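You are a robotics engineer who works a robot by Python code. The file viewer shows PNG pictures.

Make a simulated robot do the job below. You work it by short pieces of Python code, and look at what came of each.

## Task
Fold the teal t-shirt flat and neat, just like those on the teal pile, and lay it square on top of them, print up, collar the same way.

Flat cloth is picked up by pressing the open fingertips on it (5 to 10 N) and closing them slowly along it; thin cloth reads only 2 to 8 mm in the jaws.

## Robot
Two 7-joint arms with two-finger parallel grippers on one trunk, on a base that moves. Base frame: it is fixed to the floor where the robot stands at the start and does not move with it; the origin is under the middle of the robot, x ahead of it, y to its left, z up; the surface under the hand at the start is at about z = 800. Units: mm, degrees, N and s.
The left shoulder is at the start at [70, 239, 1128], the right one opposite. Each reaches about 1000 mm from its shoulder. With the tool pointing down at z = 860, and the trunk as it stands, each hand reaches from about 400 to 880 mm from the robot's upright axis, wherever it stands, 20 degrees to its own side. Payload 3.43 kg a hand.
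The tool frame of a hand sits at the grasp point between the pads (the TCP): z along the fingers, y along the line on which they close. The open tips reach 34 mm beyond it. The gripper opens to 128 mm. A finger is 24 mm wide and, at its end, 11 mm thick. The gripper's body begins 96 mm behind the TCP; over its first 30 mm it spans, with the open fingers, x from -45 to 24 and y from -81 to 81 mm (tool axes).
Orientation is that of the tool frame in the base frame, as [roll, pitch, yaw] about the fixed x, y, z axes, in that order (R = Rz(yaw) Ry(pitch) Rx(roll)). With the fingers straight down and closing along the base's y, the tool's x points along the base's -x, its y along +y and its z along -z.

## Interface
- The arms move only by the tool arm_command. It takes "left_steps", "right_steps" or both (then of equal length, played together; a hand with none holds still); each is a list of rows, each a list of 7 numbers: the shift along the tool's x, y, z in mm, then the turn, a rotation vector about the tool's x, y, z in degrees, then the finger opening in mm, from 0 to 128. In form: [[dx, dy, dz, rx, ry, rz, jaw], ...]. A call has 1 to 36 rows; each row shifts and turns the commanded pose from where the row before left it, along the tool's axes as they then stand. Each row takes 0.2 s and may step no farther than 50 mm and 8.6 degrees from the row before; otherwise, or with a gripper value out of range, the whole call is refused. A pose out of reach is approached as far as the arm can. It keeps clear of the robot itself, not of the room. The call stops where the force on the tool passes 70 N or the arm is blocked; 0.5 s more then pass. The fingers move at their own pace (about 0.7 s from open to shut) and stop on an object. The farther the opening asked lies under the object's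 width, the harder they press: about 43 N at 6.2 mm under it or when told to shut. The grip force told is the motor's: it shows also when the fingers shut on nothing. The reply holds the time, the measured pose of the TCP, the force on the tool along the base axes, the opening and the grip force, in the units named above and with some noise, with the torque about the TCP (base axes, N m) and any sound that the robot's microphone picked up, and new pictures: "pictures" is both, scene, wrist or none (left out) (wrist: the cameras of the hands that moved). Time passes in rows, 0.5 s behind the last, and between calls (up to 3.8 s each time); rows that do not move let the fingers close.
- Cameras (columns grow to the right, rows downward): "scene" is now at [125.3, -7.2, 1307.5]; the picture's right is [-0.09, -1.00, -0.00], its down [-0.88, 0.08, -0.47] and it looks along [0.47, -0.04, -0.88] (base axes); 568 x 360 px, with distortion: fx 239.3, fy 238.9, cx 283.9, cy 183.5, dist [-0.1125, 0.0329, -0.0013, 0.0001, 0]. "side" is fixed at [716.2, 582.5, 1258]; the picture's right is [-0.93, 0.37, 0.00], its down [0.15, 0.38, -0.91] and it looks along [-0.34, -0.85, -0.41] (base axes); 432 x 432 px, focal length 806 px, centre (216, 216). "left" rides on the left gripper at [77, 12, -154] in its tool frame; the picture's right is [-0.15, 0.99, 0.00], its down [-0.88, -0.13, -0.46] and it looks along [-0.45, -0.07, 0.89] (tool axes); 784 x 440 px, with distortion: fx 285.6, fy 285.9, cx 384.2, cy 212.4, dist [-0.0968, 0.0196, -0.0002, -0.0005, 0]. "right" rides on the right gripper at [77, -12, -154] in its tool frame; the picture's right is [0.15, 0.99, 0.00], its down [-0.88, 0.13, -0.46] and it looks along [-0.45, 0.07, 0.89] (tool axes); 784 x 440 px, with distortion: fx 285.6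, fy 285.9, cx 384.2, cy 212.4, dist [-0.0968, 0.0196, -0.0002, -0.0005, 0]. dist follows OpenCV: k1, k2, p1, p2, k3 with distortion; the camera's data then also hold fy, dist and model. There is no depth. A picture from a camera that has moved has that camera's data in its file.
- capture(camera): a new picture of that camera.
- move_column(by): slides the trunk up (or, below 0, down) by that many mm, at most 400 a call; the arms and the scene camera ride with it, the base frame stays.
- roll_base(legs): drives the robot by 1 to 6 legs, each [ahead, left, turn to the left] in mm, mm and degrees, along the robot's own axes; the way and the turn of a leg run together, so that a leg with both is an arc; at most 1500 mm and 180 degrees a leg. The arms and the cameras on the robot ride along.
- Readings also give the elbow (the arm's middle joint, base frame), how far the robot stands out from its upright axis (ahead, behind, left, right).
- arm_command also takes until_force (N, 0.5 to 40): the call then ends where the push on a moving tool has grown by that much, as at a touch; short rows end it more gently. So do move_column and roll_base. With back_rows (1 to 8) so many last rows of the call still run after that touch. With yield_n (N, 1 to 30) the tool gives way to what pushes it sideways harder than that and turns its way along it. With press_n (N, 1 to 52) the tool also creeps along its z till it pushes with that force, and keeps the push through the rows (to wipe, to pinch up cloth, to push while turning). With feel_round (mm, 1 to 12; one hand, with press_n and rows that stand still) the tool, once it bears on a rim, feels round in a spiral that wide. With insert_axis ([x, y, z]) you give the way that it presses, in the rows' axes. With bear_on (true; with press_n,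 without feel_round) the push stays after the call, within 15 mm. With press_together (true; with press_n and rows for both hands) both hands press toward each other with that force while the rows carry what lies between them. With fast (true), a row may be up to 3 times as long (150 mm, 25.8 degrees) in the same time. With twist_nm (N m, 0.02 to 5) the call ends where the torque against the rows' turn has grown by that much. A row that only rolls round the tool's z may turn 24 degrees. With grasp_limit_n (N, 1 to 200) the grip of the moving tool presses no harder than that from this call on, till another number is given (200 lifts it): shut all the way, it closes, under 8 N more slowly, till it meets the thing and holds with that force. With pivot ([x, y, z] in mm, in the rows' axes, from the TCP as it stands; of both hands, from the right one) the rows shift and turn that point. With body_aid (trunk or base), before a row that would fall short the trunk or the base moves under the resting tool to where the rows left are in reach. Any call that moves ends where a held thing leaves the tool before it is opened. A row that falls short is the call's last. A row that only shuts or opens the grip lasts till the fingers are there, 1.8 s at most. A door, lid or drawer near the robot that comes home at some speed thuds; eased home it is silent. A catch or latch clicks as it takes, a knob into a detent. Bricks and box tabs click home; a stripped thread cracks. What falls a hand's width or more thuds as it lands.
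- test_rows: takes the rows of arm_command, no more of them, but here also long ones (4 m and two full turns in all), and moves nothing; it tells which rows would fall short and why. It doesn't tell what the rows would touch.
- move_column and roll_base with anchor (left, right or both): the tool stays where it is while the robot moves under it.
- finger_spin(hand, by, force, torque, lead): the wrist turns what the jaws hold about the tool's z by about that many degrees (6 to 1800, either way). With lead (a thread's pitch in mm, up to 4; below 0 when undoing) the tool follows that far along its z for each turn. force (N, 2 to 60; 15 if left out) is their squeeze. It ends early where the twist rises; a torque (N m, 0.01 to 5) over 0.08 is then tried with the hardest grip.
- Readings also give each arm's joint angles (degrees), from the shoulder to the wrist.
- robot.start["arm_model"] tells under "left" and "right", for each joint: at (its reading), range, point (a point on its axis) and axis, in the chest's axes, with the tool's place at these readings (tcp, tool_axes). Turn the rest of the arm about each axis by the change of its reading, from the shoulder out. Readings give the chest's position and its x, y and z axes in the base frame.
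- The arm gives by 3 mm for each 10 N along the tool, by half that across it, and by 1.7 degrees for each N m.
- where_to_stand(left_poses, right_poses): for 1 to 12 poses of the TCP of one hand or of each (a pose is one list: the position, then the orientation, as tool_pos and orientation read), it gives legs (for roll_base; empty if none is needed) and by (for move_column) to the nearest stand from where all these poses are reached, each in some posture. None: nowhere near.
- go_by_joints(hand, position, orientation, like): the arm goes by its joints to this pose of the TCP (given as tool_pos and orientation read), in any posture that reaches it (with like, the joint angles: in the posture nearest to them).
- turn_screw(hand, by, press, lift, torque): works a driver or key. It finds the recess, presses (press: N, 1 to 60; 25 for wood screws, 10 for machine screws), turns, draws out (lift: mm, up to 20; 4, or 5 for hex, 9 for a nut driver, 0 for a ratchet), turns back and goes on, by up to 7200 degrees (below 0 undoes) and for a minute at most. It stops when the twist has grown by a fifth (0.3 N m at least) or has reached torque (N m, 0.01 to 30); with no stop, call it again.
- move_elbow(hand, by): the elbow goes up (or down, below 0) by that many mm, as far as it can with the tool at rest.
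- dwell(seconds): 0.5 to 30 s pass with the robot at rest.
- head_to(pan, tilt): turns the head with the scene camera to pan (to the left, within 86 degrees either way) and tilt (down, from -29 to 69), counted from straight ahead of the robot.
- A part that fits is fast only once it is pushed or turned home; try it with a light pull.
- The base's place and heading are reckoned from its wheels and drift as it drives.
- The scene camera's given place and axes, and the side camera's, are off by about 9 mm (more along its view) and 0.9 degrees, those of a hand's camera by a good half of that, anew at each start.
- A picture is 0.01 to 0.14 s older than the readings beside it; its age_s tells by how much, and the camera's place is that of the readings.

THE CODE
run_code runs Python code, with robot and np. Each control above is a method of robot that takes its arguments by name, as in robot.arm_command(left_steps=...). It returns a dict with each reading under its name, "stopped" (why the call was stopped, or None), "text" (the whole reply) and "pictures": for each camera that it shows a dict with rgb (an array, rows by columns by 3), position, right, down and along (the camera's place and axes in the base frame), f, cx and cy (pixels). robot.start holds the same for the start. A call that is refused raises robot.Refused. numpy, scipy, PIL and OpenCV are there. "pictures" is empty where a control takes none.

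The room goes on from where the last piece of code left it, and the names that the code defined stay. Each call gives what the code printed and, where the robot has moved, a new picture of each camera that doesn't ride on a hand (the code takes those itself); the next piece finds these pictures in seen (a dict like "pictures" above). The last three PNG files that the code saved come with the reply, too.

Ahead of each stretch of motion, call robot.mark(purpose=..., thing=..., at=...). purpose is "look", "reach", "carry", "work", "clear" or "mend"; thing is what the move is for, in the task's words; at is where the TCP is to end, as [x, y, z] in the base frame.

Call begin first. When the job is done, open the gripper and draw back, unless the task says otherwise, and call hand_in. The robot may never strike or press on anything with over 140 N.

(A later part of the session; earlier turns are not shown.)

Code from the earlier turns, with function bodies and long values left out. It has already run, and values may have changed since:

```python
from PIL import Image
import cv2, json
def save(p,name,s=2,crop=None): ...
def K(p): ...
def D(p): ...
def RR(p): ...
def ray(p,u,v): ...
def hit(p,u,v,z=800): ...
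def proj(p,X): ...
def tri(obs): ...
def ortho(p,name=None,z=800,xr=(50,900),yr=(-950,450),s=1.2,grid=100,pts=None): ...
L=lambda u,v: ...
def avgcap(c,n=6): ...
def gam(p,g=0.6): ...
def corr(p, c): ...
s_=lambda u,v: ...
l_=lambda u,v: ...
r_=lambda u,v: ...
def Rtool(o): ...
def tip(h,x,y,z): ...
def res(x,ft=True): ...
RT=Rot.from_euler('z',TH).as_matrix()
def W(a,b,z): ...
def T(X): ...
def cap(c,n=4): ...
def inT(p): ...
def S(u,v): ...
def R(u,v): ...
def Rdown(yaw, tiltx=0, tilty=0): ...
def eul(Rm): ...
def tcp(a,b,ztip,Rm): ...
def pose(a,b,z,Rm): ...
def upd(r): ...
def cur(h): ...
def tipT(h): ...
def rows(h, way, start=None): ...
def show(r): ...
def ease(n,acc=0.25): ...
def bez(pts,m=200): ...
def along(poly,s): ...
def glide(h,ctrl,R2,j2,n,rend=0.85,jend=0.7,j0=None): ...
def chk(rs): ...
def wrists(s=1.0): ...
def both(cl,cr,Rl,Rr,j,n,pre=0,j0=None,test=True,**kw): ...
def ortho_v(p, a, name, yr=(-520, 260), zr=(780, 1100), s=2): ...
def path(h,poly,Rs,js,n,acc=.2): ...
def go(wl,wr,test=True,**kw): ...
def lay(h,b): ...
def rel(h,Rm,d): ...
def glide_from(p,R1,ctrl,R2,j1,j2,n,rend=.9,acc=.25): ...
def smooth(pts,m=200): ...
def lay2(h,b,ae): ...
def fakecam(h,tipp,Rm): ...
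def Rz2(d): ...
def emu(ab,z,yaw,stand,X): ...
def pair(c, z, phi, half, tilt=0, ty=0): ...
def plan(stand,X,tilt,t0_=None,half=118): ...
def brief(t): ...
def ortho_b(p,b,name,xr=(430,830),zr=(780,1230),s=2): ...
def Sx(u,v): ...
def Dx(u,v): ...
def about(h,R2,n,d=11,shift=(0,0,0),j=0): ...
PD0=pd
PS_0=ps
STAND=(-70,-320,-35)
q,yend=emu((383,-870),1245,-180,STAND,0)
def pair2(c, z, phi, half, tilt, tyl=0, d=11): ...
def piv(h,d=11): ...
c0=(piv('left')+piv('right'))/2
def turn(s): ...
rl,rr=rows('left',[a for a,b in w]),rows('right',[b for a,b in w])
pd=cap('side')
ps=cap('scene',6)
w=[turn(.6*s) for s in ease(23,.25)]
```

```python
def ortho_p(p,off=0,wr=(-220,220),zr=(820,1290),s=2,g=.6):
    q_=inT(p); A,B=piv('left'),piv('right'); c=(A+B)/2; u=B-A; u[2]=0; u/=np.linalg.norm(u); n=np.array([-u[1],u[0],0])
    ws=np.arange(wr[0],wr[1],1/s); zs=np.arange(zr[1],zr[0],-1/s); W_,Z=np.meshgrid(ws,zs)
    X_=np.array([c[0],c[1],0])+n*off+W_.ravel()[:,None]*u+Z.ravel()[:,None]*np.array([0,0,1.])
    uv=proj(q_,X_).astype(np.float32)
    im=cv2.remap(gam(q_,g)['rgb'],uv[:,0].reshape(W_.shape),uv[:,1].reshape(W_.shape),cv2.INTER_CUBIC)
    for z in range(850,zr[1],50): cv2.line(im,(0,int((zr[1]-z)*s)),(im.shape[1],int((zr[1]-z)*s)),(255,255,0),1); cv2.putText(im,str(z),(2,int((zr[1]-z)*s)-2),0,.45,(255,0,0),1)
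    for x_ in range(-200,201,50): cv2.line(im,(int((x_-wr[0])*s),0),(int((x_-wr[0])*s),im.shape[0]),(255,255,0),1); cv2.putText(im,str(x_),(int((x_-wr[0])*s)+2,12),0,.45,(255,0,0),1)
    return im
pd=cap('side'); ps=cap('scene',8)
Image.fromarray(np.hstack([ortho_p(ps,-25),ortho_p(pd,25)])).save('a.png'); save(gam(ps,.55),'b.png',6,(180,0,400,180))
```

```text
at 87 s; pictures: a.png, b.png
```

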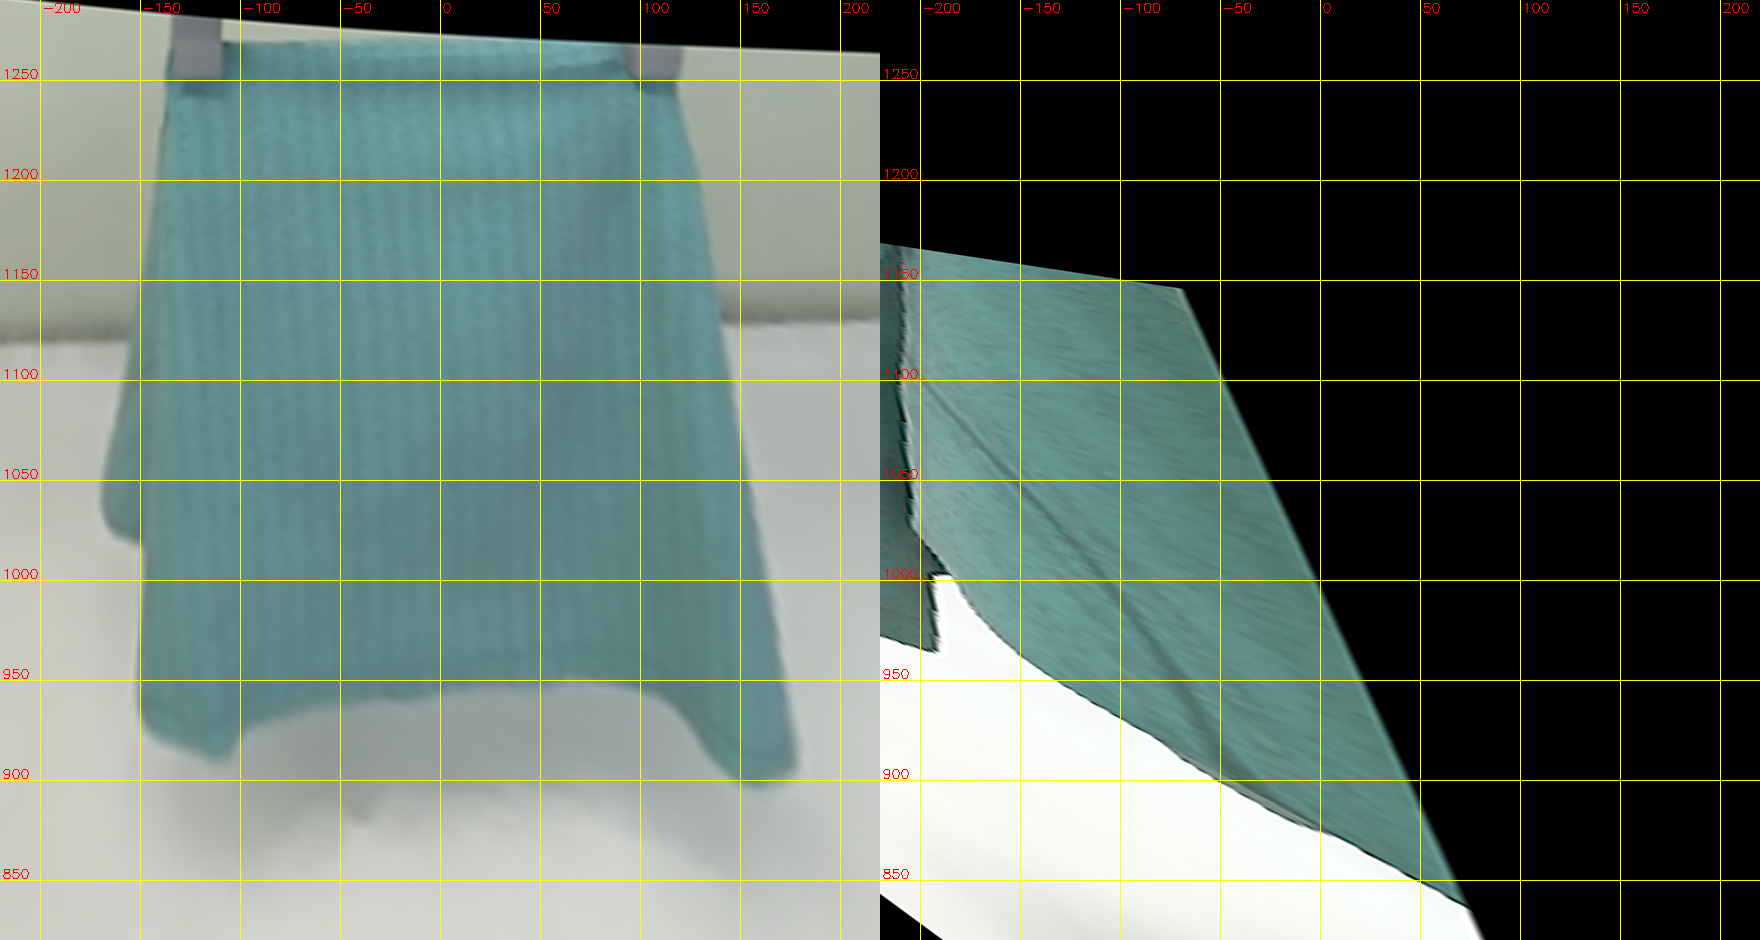

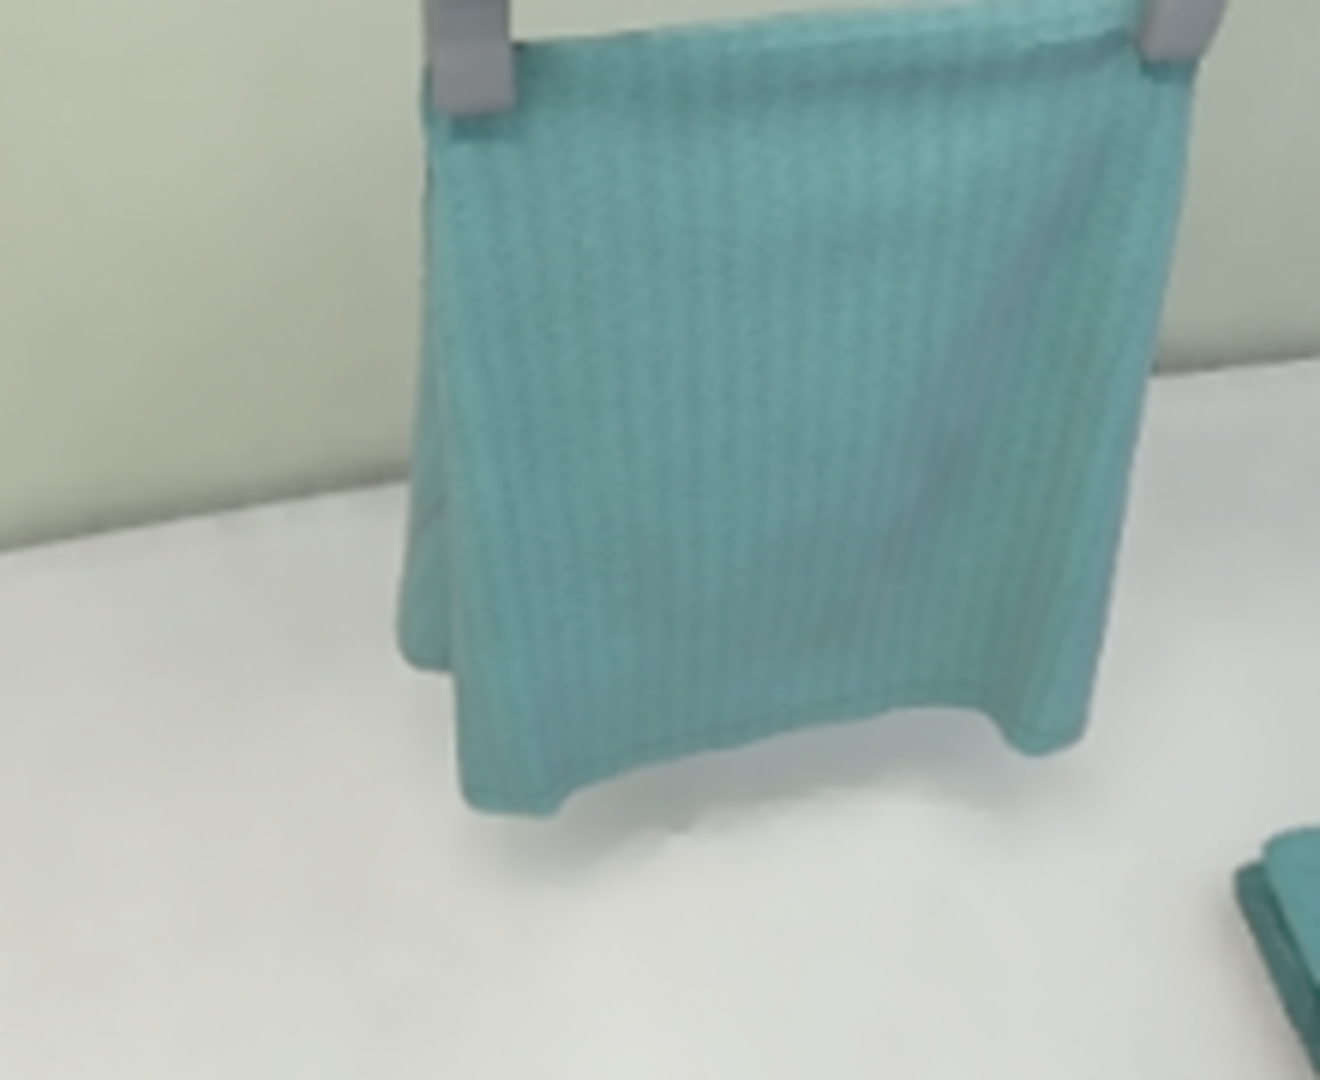

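```python
pl,pr=cap('left',4),cap('right',4)
Image.fromarray(np.hstack([gam(pl,.6)['rgb'][0:230,280:480],gam(pr,.6)['rgb'][0:230,280:480]])).resize((1600,920),Image.LANCZOS).save('a.png')
save(gam(pd,.55),'b.png',3.5,(0,0,200,320))
def Sx(u,v): return (ps,(u+.5)/6-.5+180,(v+.5)/6-.5)
for n,o in dict(hemL=[Sx(465,800),(pd,95,287)],hemLtip=[Sx(550,813),(pd,121,272)],shL=[Sx(402,655),(pd,18,270)]).items():
    X,e=tri(o); print(n,T(X),e)
for z in (925,935,945): print(z,T(hit(*Sx(1085,735),z=z)),T(hit(*Sx(460,795),z=z)))
try:
    import numba; print('numba')
except Exception as e: print(e)
```

```text
hemL [591.2 -73.4 921.2] [4.1, 4.1]
hemLtip [ 563.4 -105.9  919.2] [6.6, 6.6]
shL [656.  -57.3 961.8] [4.6, 4.6]
925 [ 554.  -388.7  925. ] [587.2 -68.8 925. ]
935 [ 546.2 -382.2  935. ] [578.8 -68.1 935. ]
945 [ 538.4 -375.7  945. ] [570.4 -67.3 945. ]
No module named 'numba'
at 87 s; pictures: a.png, b.png
```

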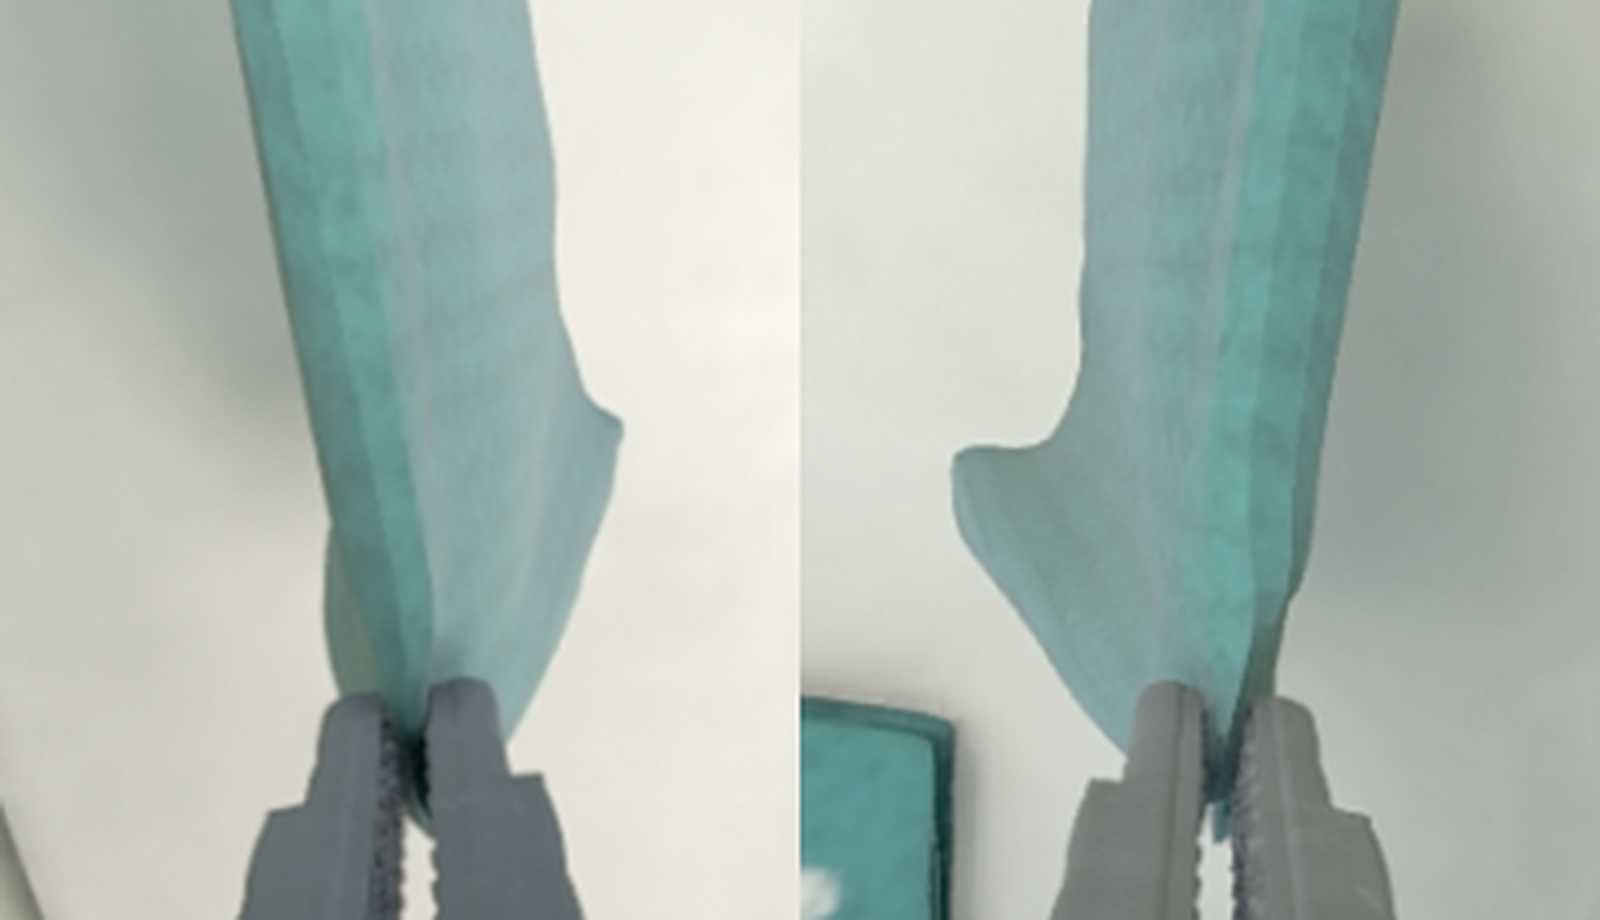

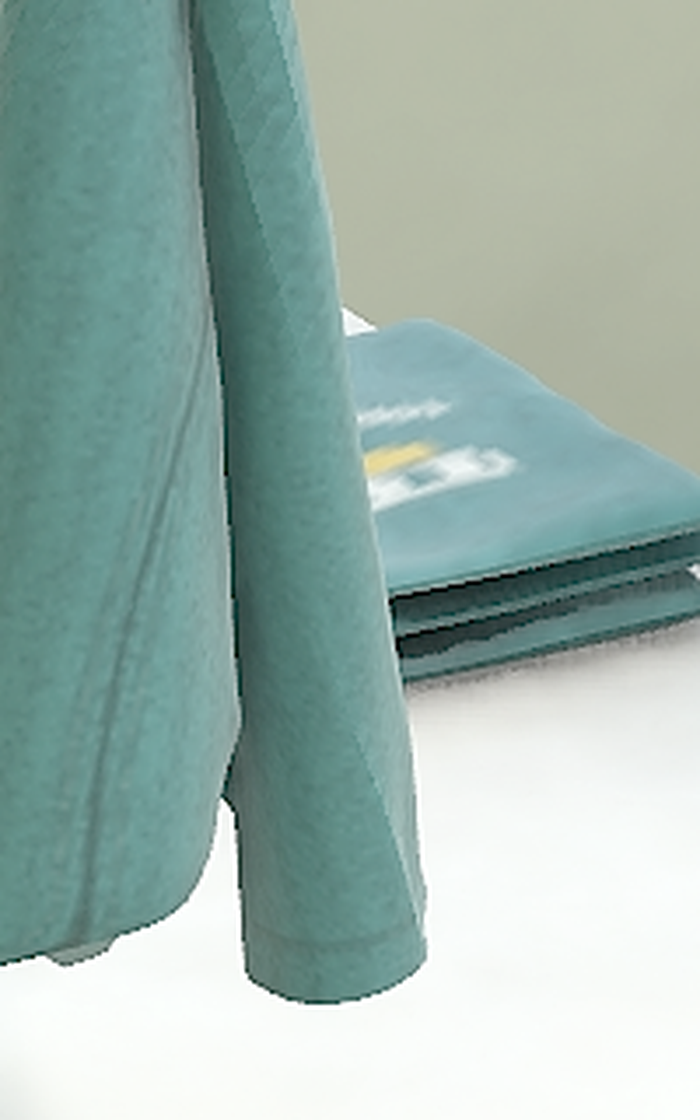

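```python
c0=(piv('left')+piv('right'))/2; print(c0)
poly=np.vstack([bez([c0,(690,-220,1235),(700,-220,1175),(672,-220,1140)],40),bez([(672,-220,1140),(560,-220,1010),(460,-220,890),(385,-220,828)],60)])
ss=ease(30,.2); pts=along(poly,ss)
w=[pair2(p_[:2],p_[2],-92+2*min(1,3*s),119,-7.7-12*s) for p_,s in zip(pts,ss)]
robot.mark(purpose='mend',thing='teal t-shirt, lay it on the table to refold the flared sides',at=tcp(*w[-1][0][0],w[-1][0][1]).tolist())
r=go([a for a,b in w],[b for a,b in w])
if r:
    pl,pr=wrists(); ps=cap('scene',6); ortho(gam(inT(ps),.7),'s.png',z=815,xr=(300,850),yr=(-550,150),s=2,grid=50); pd=cap('side'); save(gam(pd,.7),'d.png',2)
```

```text
[ 597.7 -220.5 1256. ]
(30, np.float64(25.2), np.float64(0.6)) (30, np.float64(24.9), np.float64(0.6))
t 93.8 stopped None
left tip [ 389.2 -101.6  817.6] ori [-160.2, -0.3, -81.8] F [1.8, 0.1, -0.4] w 6.5 15.9 q [76.2, 0.7, -117.2, 122.2, -130.9, 90.0, 48.4] elb [483.0, 215.0, 1172.0]
right tip [ 387.9 -339.2  817.7] ori [160.7, 0.0, 98.3] F [0.1, 1.1, 0.7] w 6.8 26.9 q [77.3, 59.6, -121.7, 137.5, -149.2, 65.9, -2.5] elb [301.0, -595.0, 1219.0]
[4.4, -2.1, 1288.2] [1.9, -0.6, -0.1] [570.0, 300.0, 310.0, 680.0]
at 94 s; pictures: scene, side, w.png, s.png, d.png
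```

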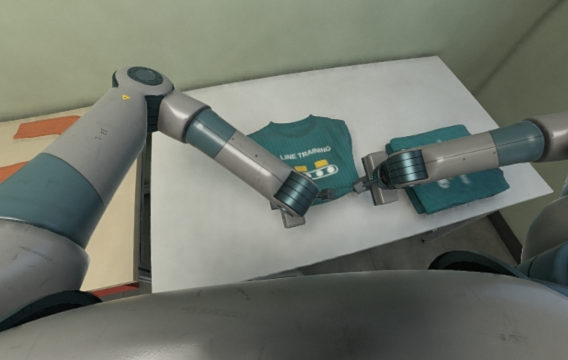

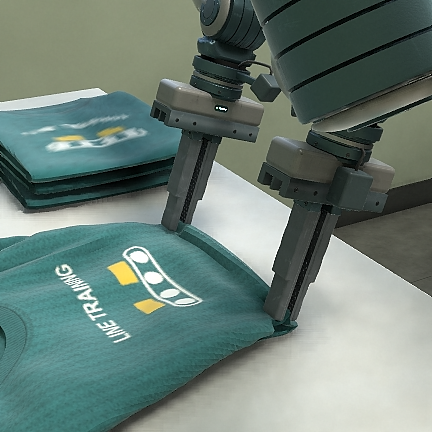

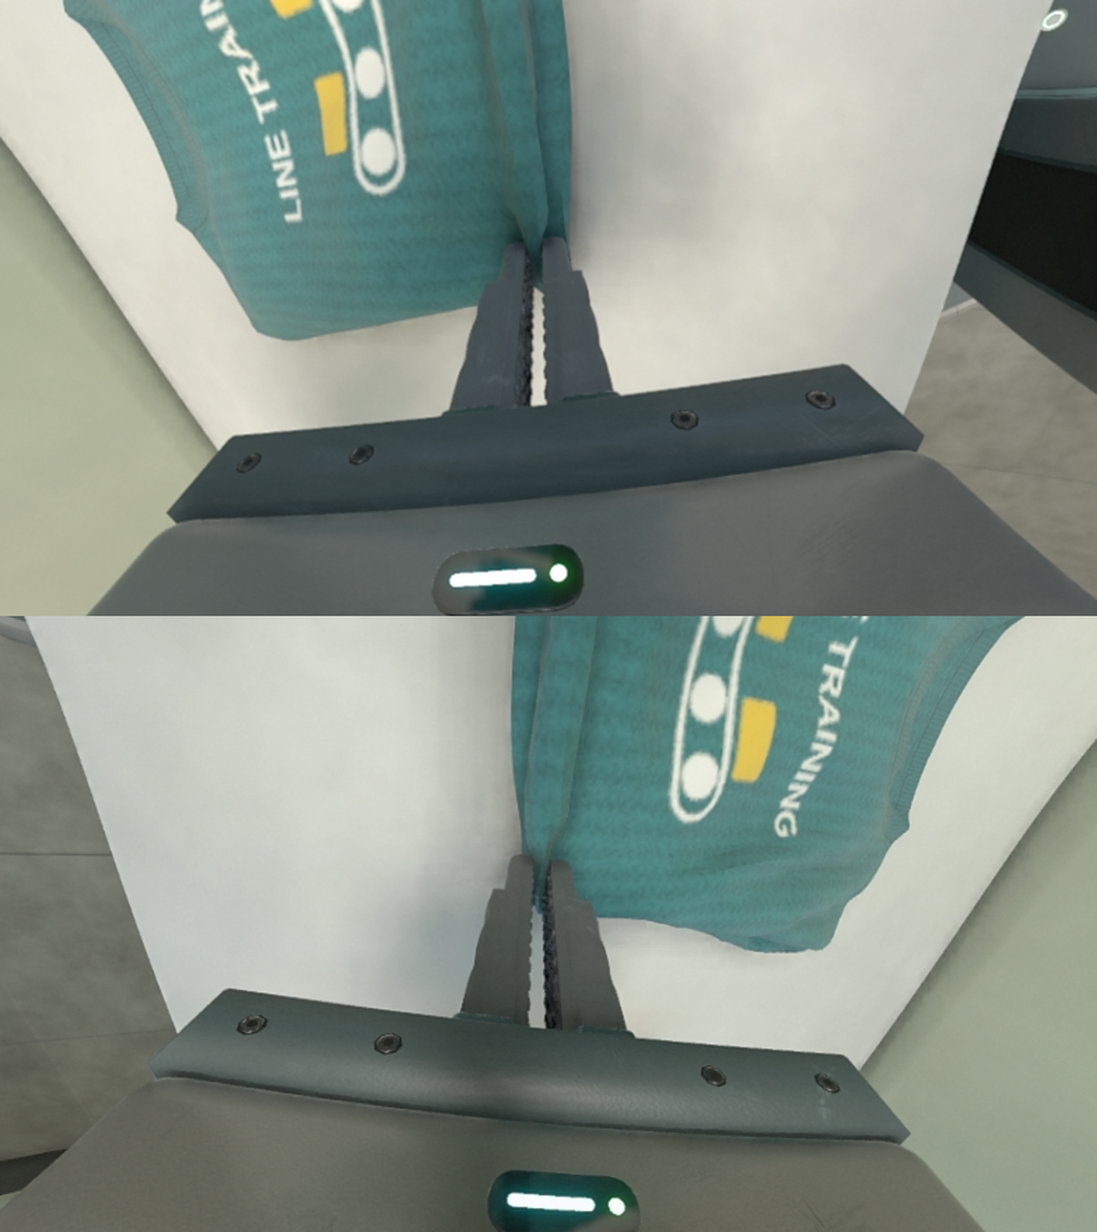

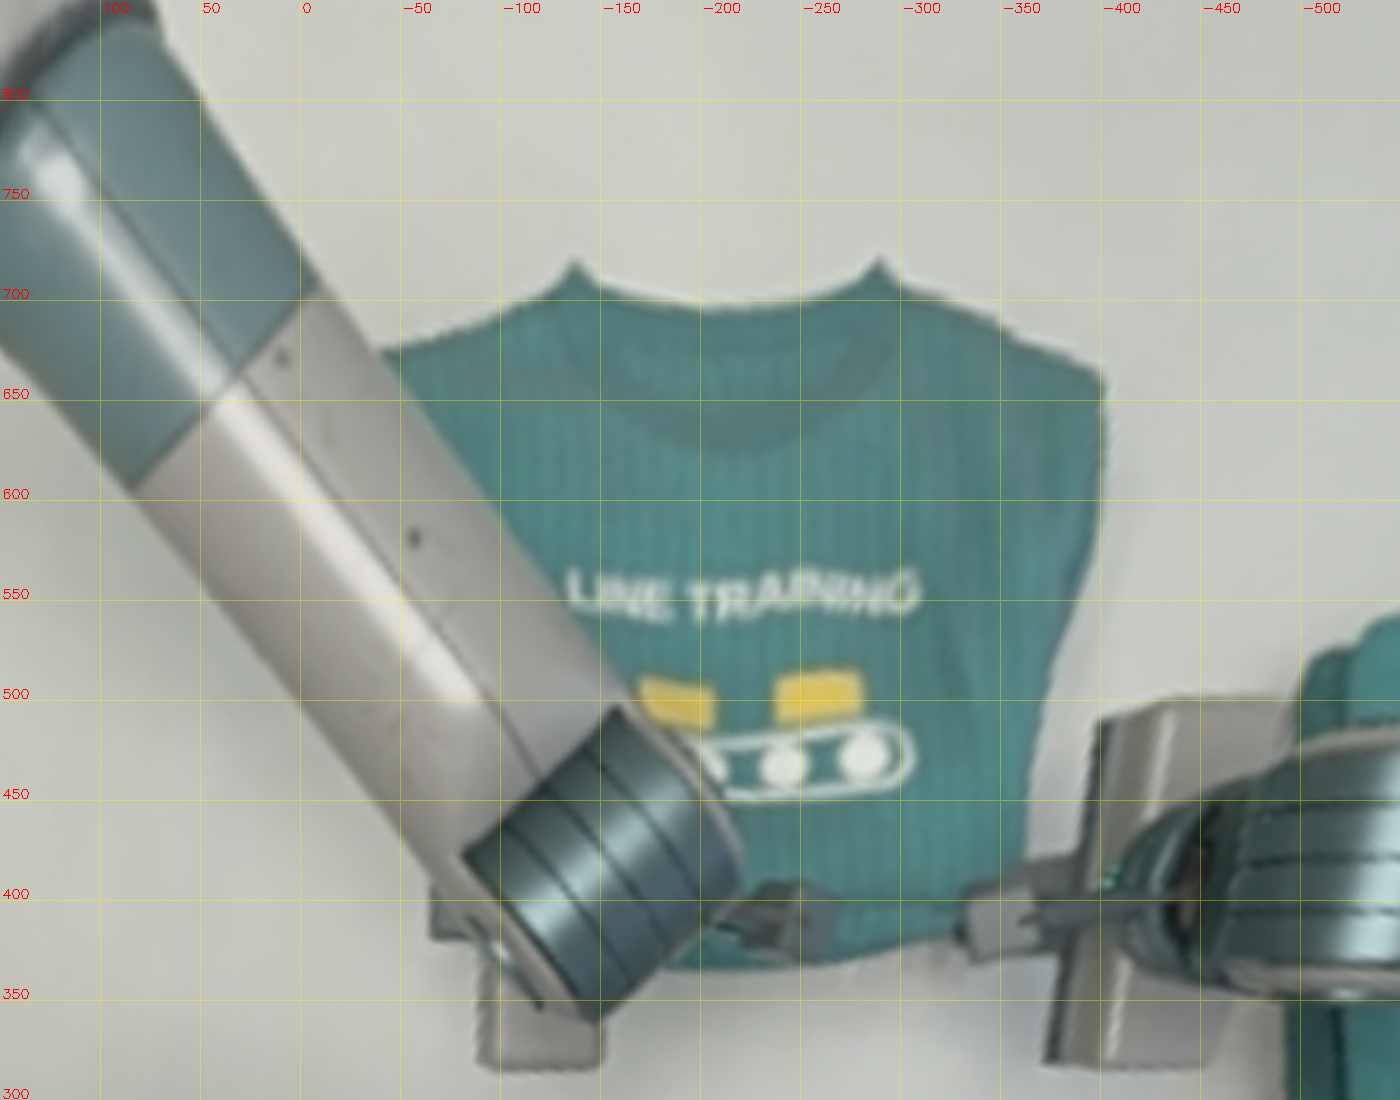

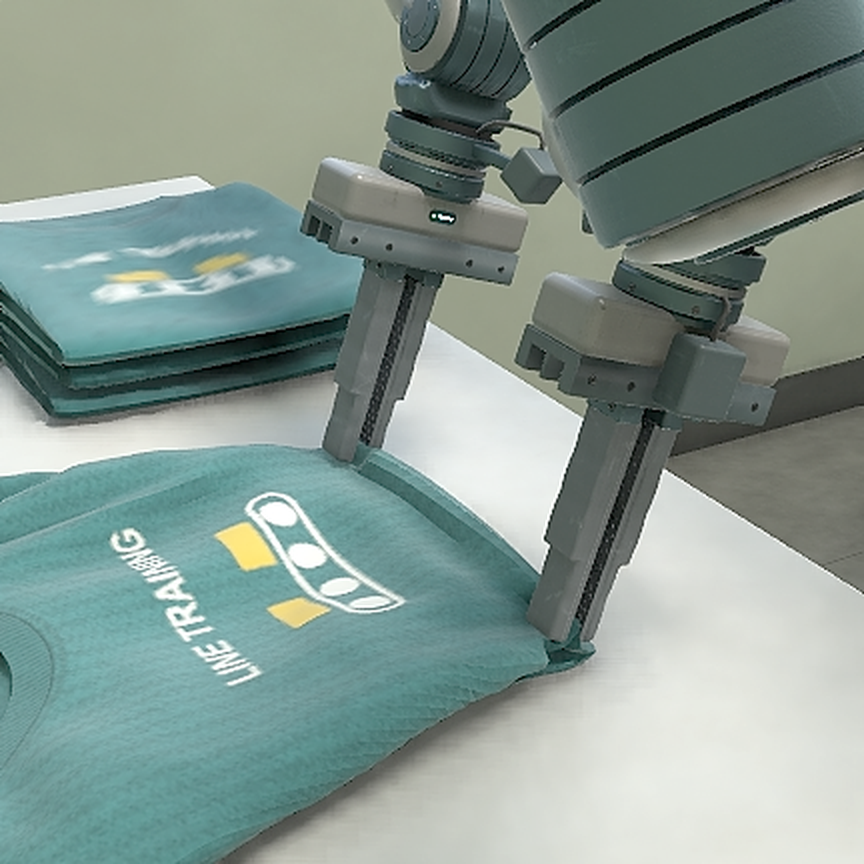

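```python
Rl,Rr=cur('left')[1],cur('right')[1]
robot.mark(purpose='clear',thing='teal t-shirt',at=tcp(480,130,950,Rdown(45)).tolist())
wl=rel('left',Rl,(-8,0,4)); wr=rel('right',Rr,(-8,0,4))
wl+=glide_from(wl[-1][0],Rl,[(385,-90,930),(470,60,950),(520,130,950)],Rdown(45),46,46,13,acc=.2)
wr+=glide_from(wr[-1][0],Rr,[(385,-339,930),(450,-350,950),(520,-340,950)],Rdown(-60),46,46,13,acc=.2)
r=go(wl,wr)
if r:
    pl,pr=wrists(); ps=cap('scene',8); ortho(gam(inT(ps),.7),'s.png',z=815,xr=(300,850),yr=(-550,150),s=2,grid=50); pd=cap('side'); save(gam(pd,.7),'d.png',2)
```

```text
(17, np.float64(29.9), np.float64(5.2)) (17, np.float64(19.4), np.float64(3.8))
t 102.7 stopped None
left tip [521.4 129.7 950.2] ori [179.8, 0.1, -127.1] F [0.1, -0.6, -0.5] w 46.5 0.0 q [100.1, 42.7, -114.6, 123.0, -93.5, 71.3, -47.8] elb [402.0, 508.0, 1333.0]
right tip [ 519.1 -340.7  950.6] ori [179.9, 0.2, 128.1] F [-0.2, -0.4, 0.2] w 46.2 0.0 q [101.7, 46.4, -116.8, 111.4, -89.5, 70.0, -65.0] elb [383.0, -530.0, 1337.0]
[5.1, -0.4, 1287.3] [1.9, -0.6, -0.1] [630.0, 300.0, 590.0, 610.0]
at 103 s; pictures: scene, side, w.png, s.png, d.png
```

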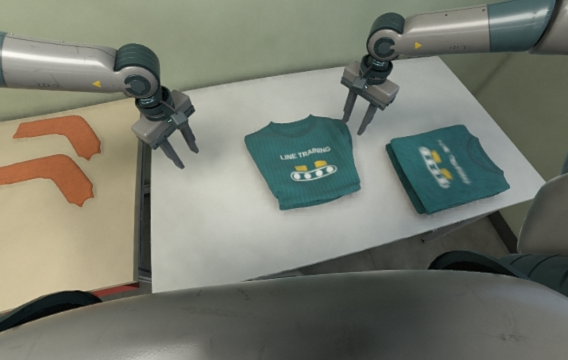

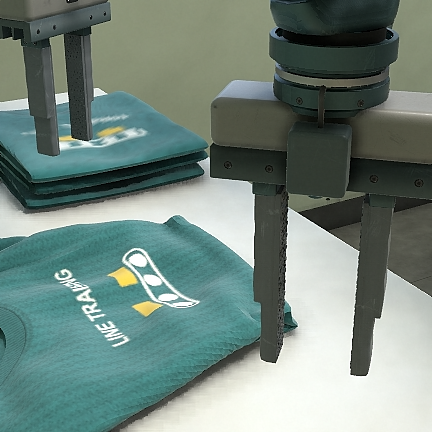

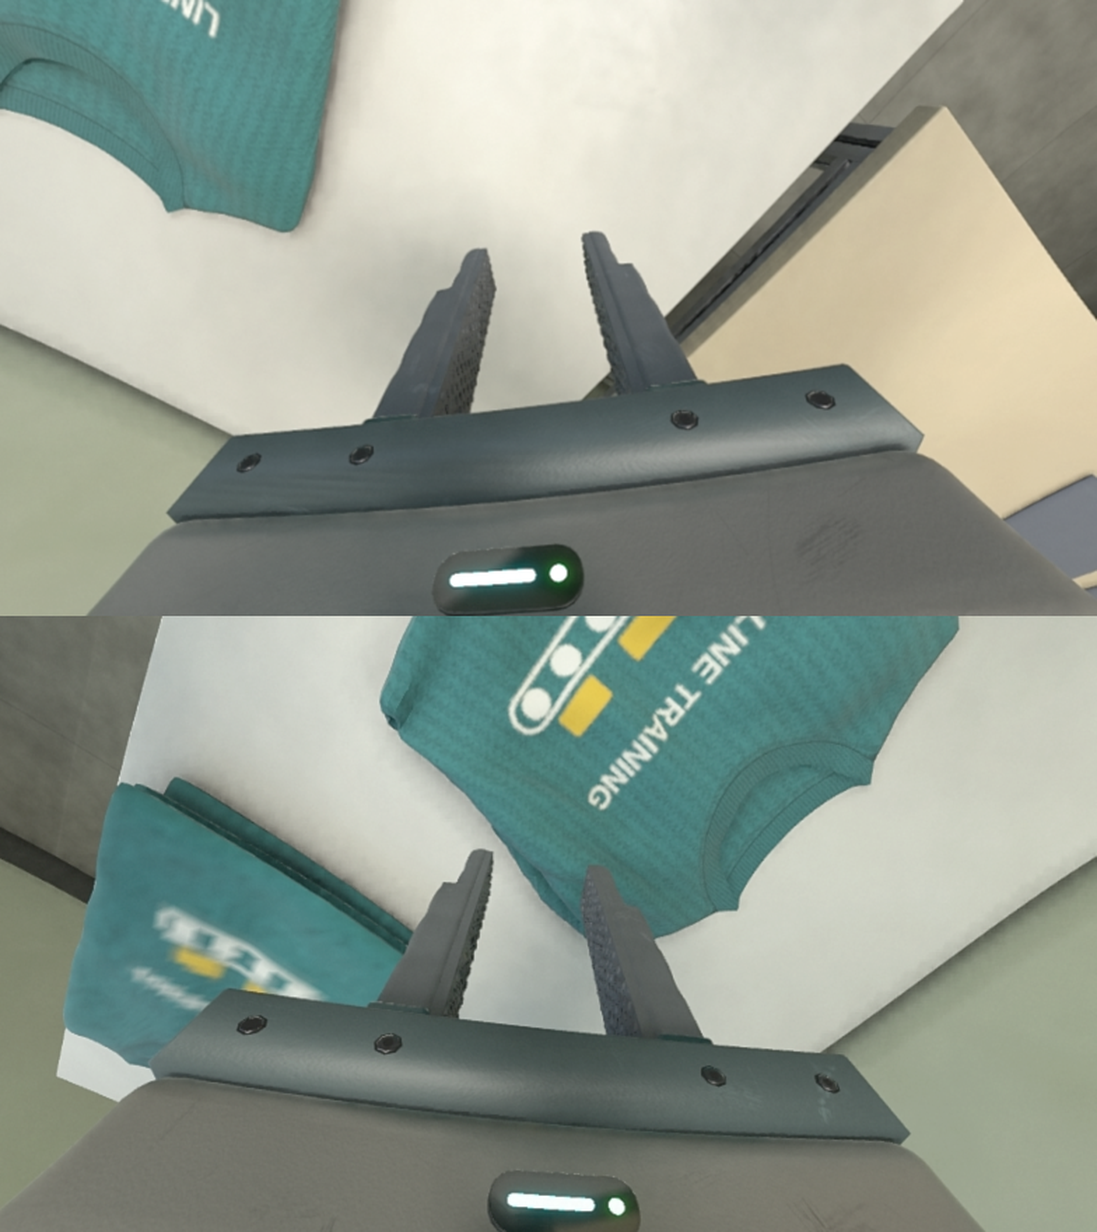

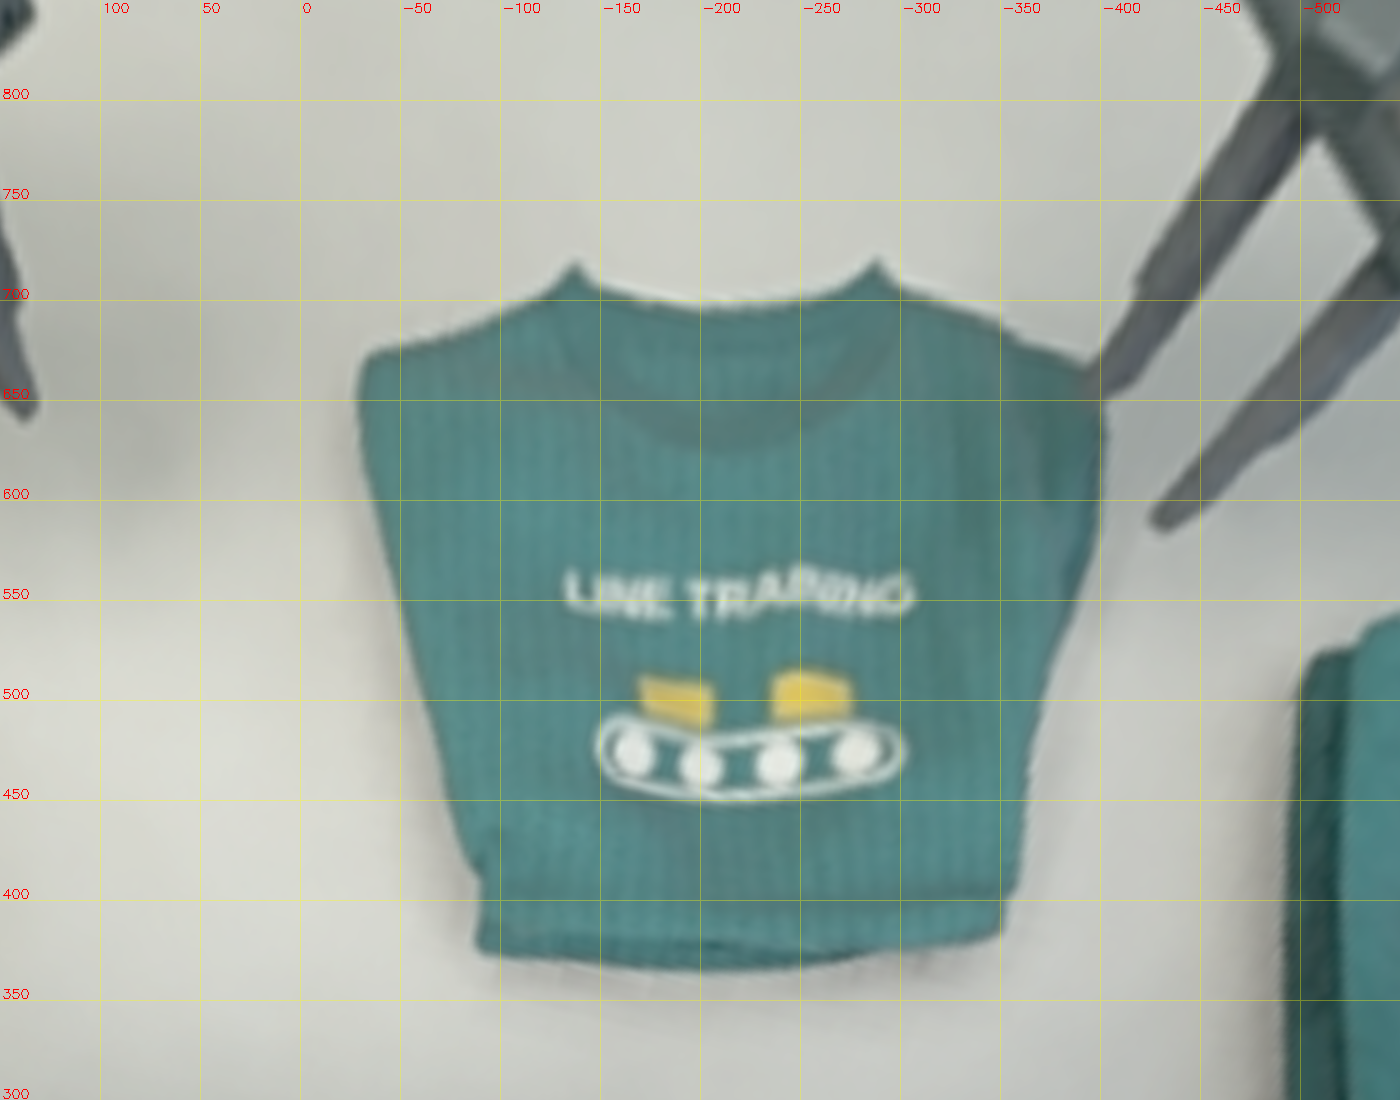

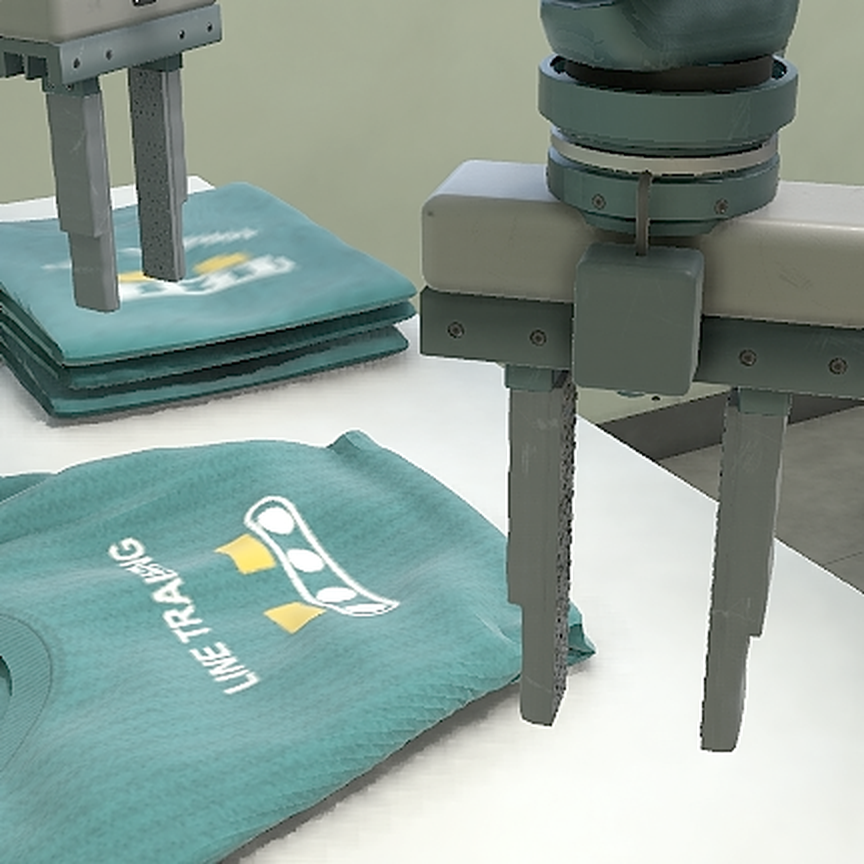

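```python
def fromO(p,u,v,z=815,xr=(300,850),yr=(-550,150),s=2):
    uv=proj(inT(p),[xr[1]-v/s,yr[1]-u/s,z])[0]; return (p,uv[0],uv[1])
Rw=lambda u,v:(pr,(u+.5)/1.4-.5,(v-616+.5)/1.4-.5); Lw=lambda u,v:(pl,(u+.5)/1.4-.5,(v+.5)/1.4-.5); Dx=lambda u,v:(pd,(u+.5)/2-.5,(v+.5)/2-.5)
for n,o in dict(c4=[fromO(ps,856,751),Rw(535,704),Dx(277,518)],c3=[fromO(ps,779,766),Rw(566,660),Dx(306,561)],c2=[fromO(ps,702,766),Dx(337,593)],c1=[fromO(ps,635,753),Dx(372,603)],
    tipL=[fromO(ps,576,261),Rw(871,784),Lw(170,212)],tipR=[fromO(ps,878,259),Rw(738,909)],shL=[fromO(ps,368,354),Lw(292,231),Rw(958,630)],Ltr=[fromO(ps,570,607),Lw(212,36),Dx(238,693)]).items():
    X,e=tri(o); print(n,T(X),e)
pl=cap('left',6); pr=cap('right',6)
ortho(gam(inT(pl),.6),'a.png',z=810,xr=(480,760),yr=(-260,60),s=4,grid=20); ortho(gam(inT(pr),.6),'b.png',z=810,xr=(340,760),yr=(-460,20),s=2.8,grid=50)
```

```text
c4 [ 467.8 -276.4  824.5] [2.6, 2.6, 0.5]
c3 [ 466.7 -241.1  813.4] [1.6, 1.5, 0.3]
c2 [ 467.4 -201.1  813.7] [0.3, 0.3]
c1 [ 466.3 -164.2  826.8] [1.1, 1.1]
tipL [ 729.3 -139.9  800.6] [2.4, 1.4, 1.1]
tipR [ 728.4 -293.9  803. ] [2.3, 2.3]
shL [677.6 -33.5 804.4] [3.2, 3.0, 0.4]
Ltr [ 553.8 -135.7  814.7] [6.0, 6.6, 2.1]
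at 103 s; pictures: a.png, b.png
```

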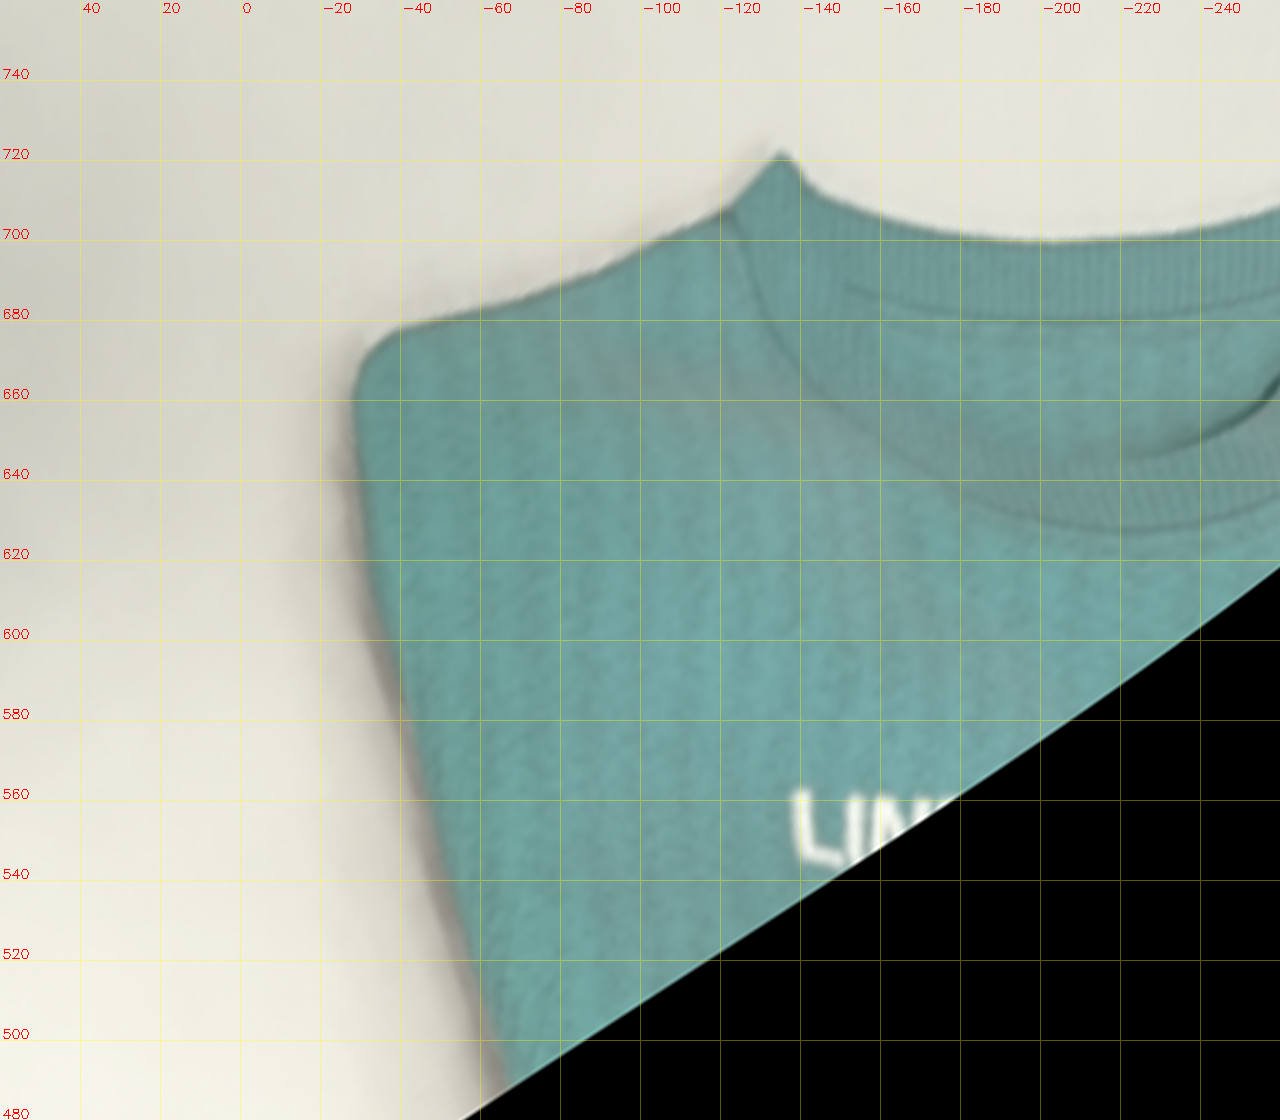

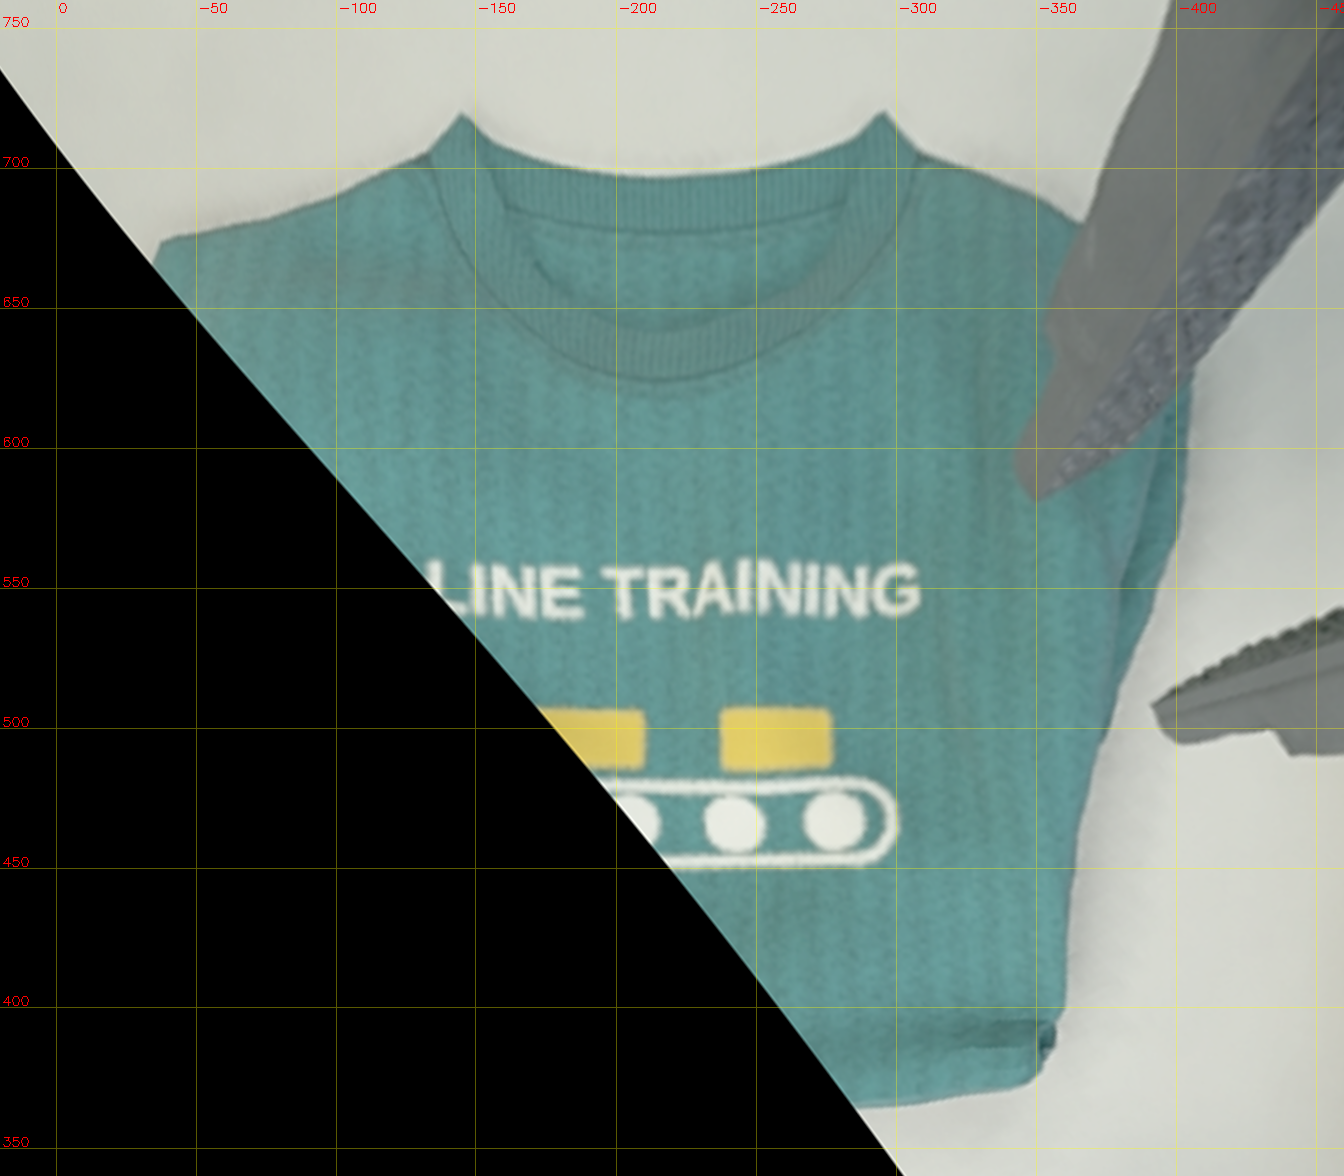

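```python
def one(h,w,test=True,**kw):
    rs=rows(h,w); print(chk(rs))
    if test:
        t=robot.test_rows(**{h+'_steps':rs})['text']
        if 'short' in t: print(t); return None
    r=upd(robot.arm_command(**{h+'_steps':rs},**kw)); show(r); return r
robot.mark(purpose='mend',thing='teal t-shirt, reach for its shoulder to open it out',at=tcp(678,-84,803,Rdown(0)).tolist())
r=one('right',glide('right',[(600,-220,940),(678,-84,920),(678,-84,835)],Rdown(0),44,15,rend=.9))
pr=cap('right',4); save(gam(pr,.7),'a.png',1.8); ortho(gam(inT(pr),.6),'b.png',z=806,xr=(540,760),yr=(-240,60),s=4,grid=20,pts=[(678,-84+22),(678,-84-22)])
```

```text
(15, np.float64(30.8), np.float64(5.9))
t 106.9 stopped None
left tip [521.8 130.8 950. ] ori [179.8, 0.1, -127.1] F [-0.1, -0.6, -0.3] w 46.5 0.1 q [100.2, 42.7, -114.5, 123.1, -93.6, 71.4, -47.6] elb [402.0, 508.0, 1333.0]
right tip [679.3 -84.5 836.7] ori [180.0, 0.2, -171.9] F [-0.1, 0.1, 0.1] w 46.2 0.2 q [84.3, 4.8, -111.0, 65.1, -86.4, 67.9, -127.4] elb [496.0, -245.0, 1233.0]
[6.0, 1.4, 1287.0] [1.9, -0.6, -0.1] [740.0, 300.0, 590.0, 330.0]
at 107 s; pictures: scene, side, a.png, b.png
```

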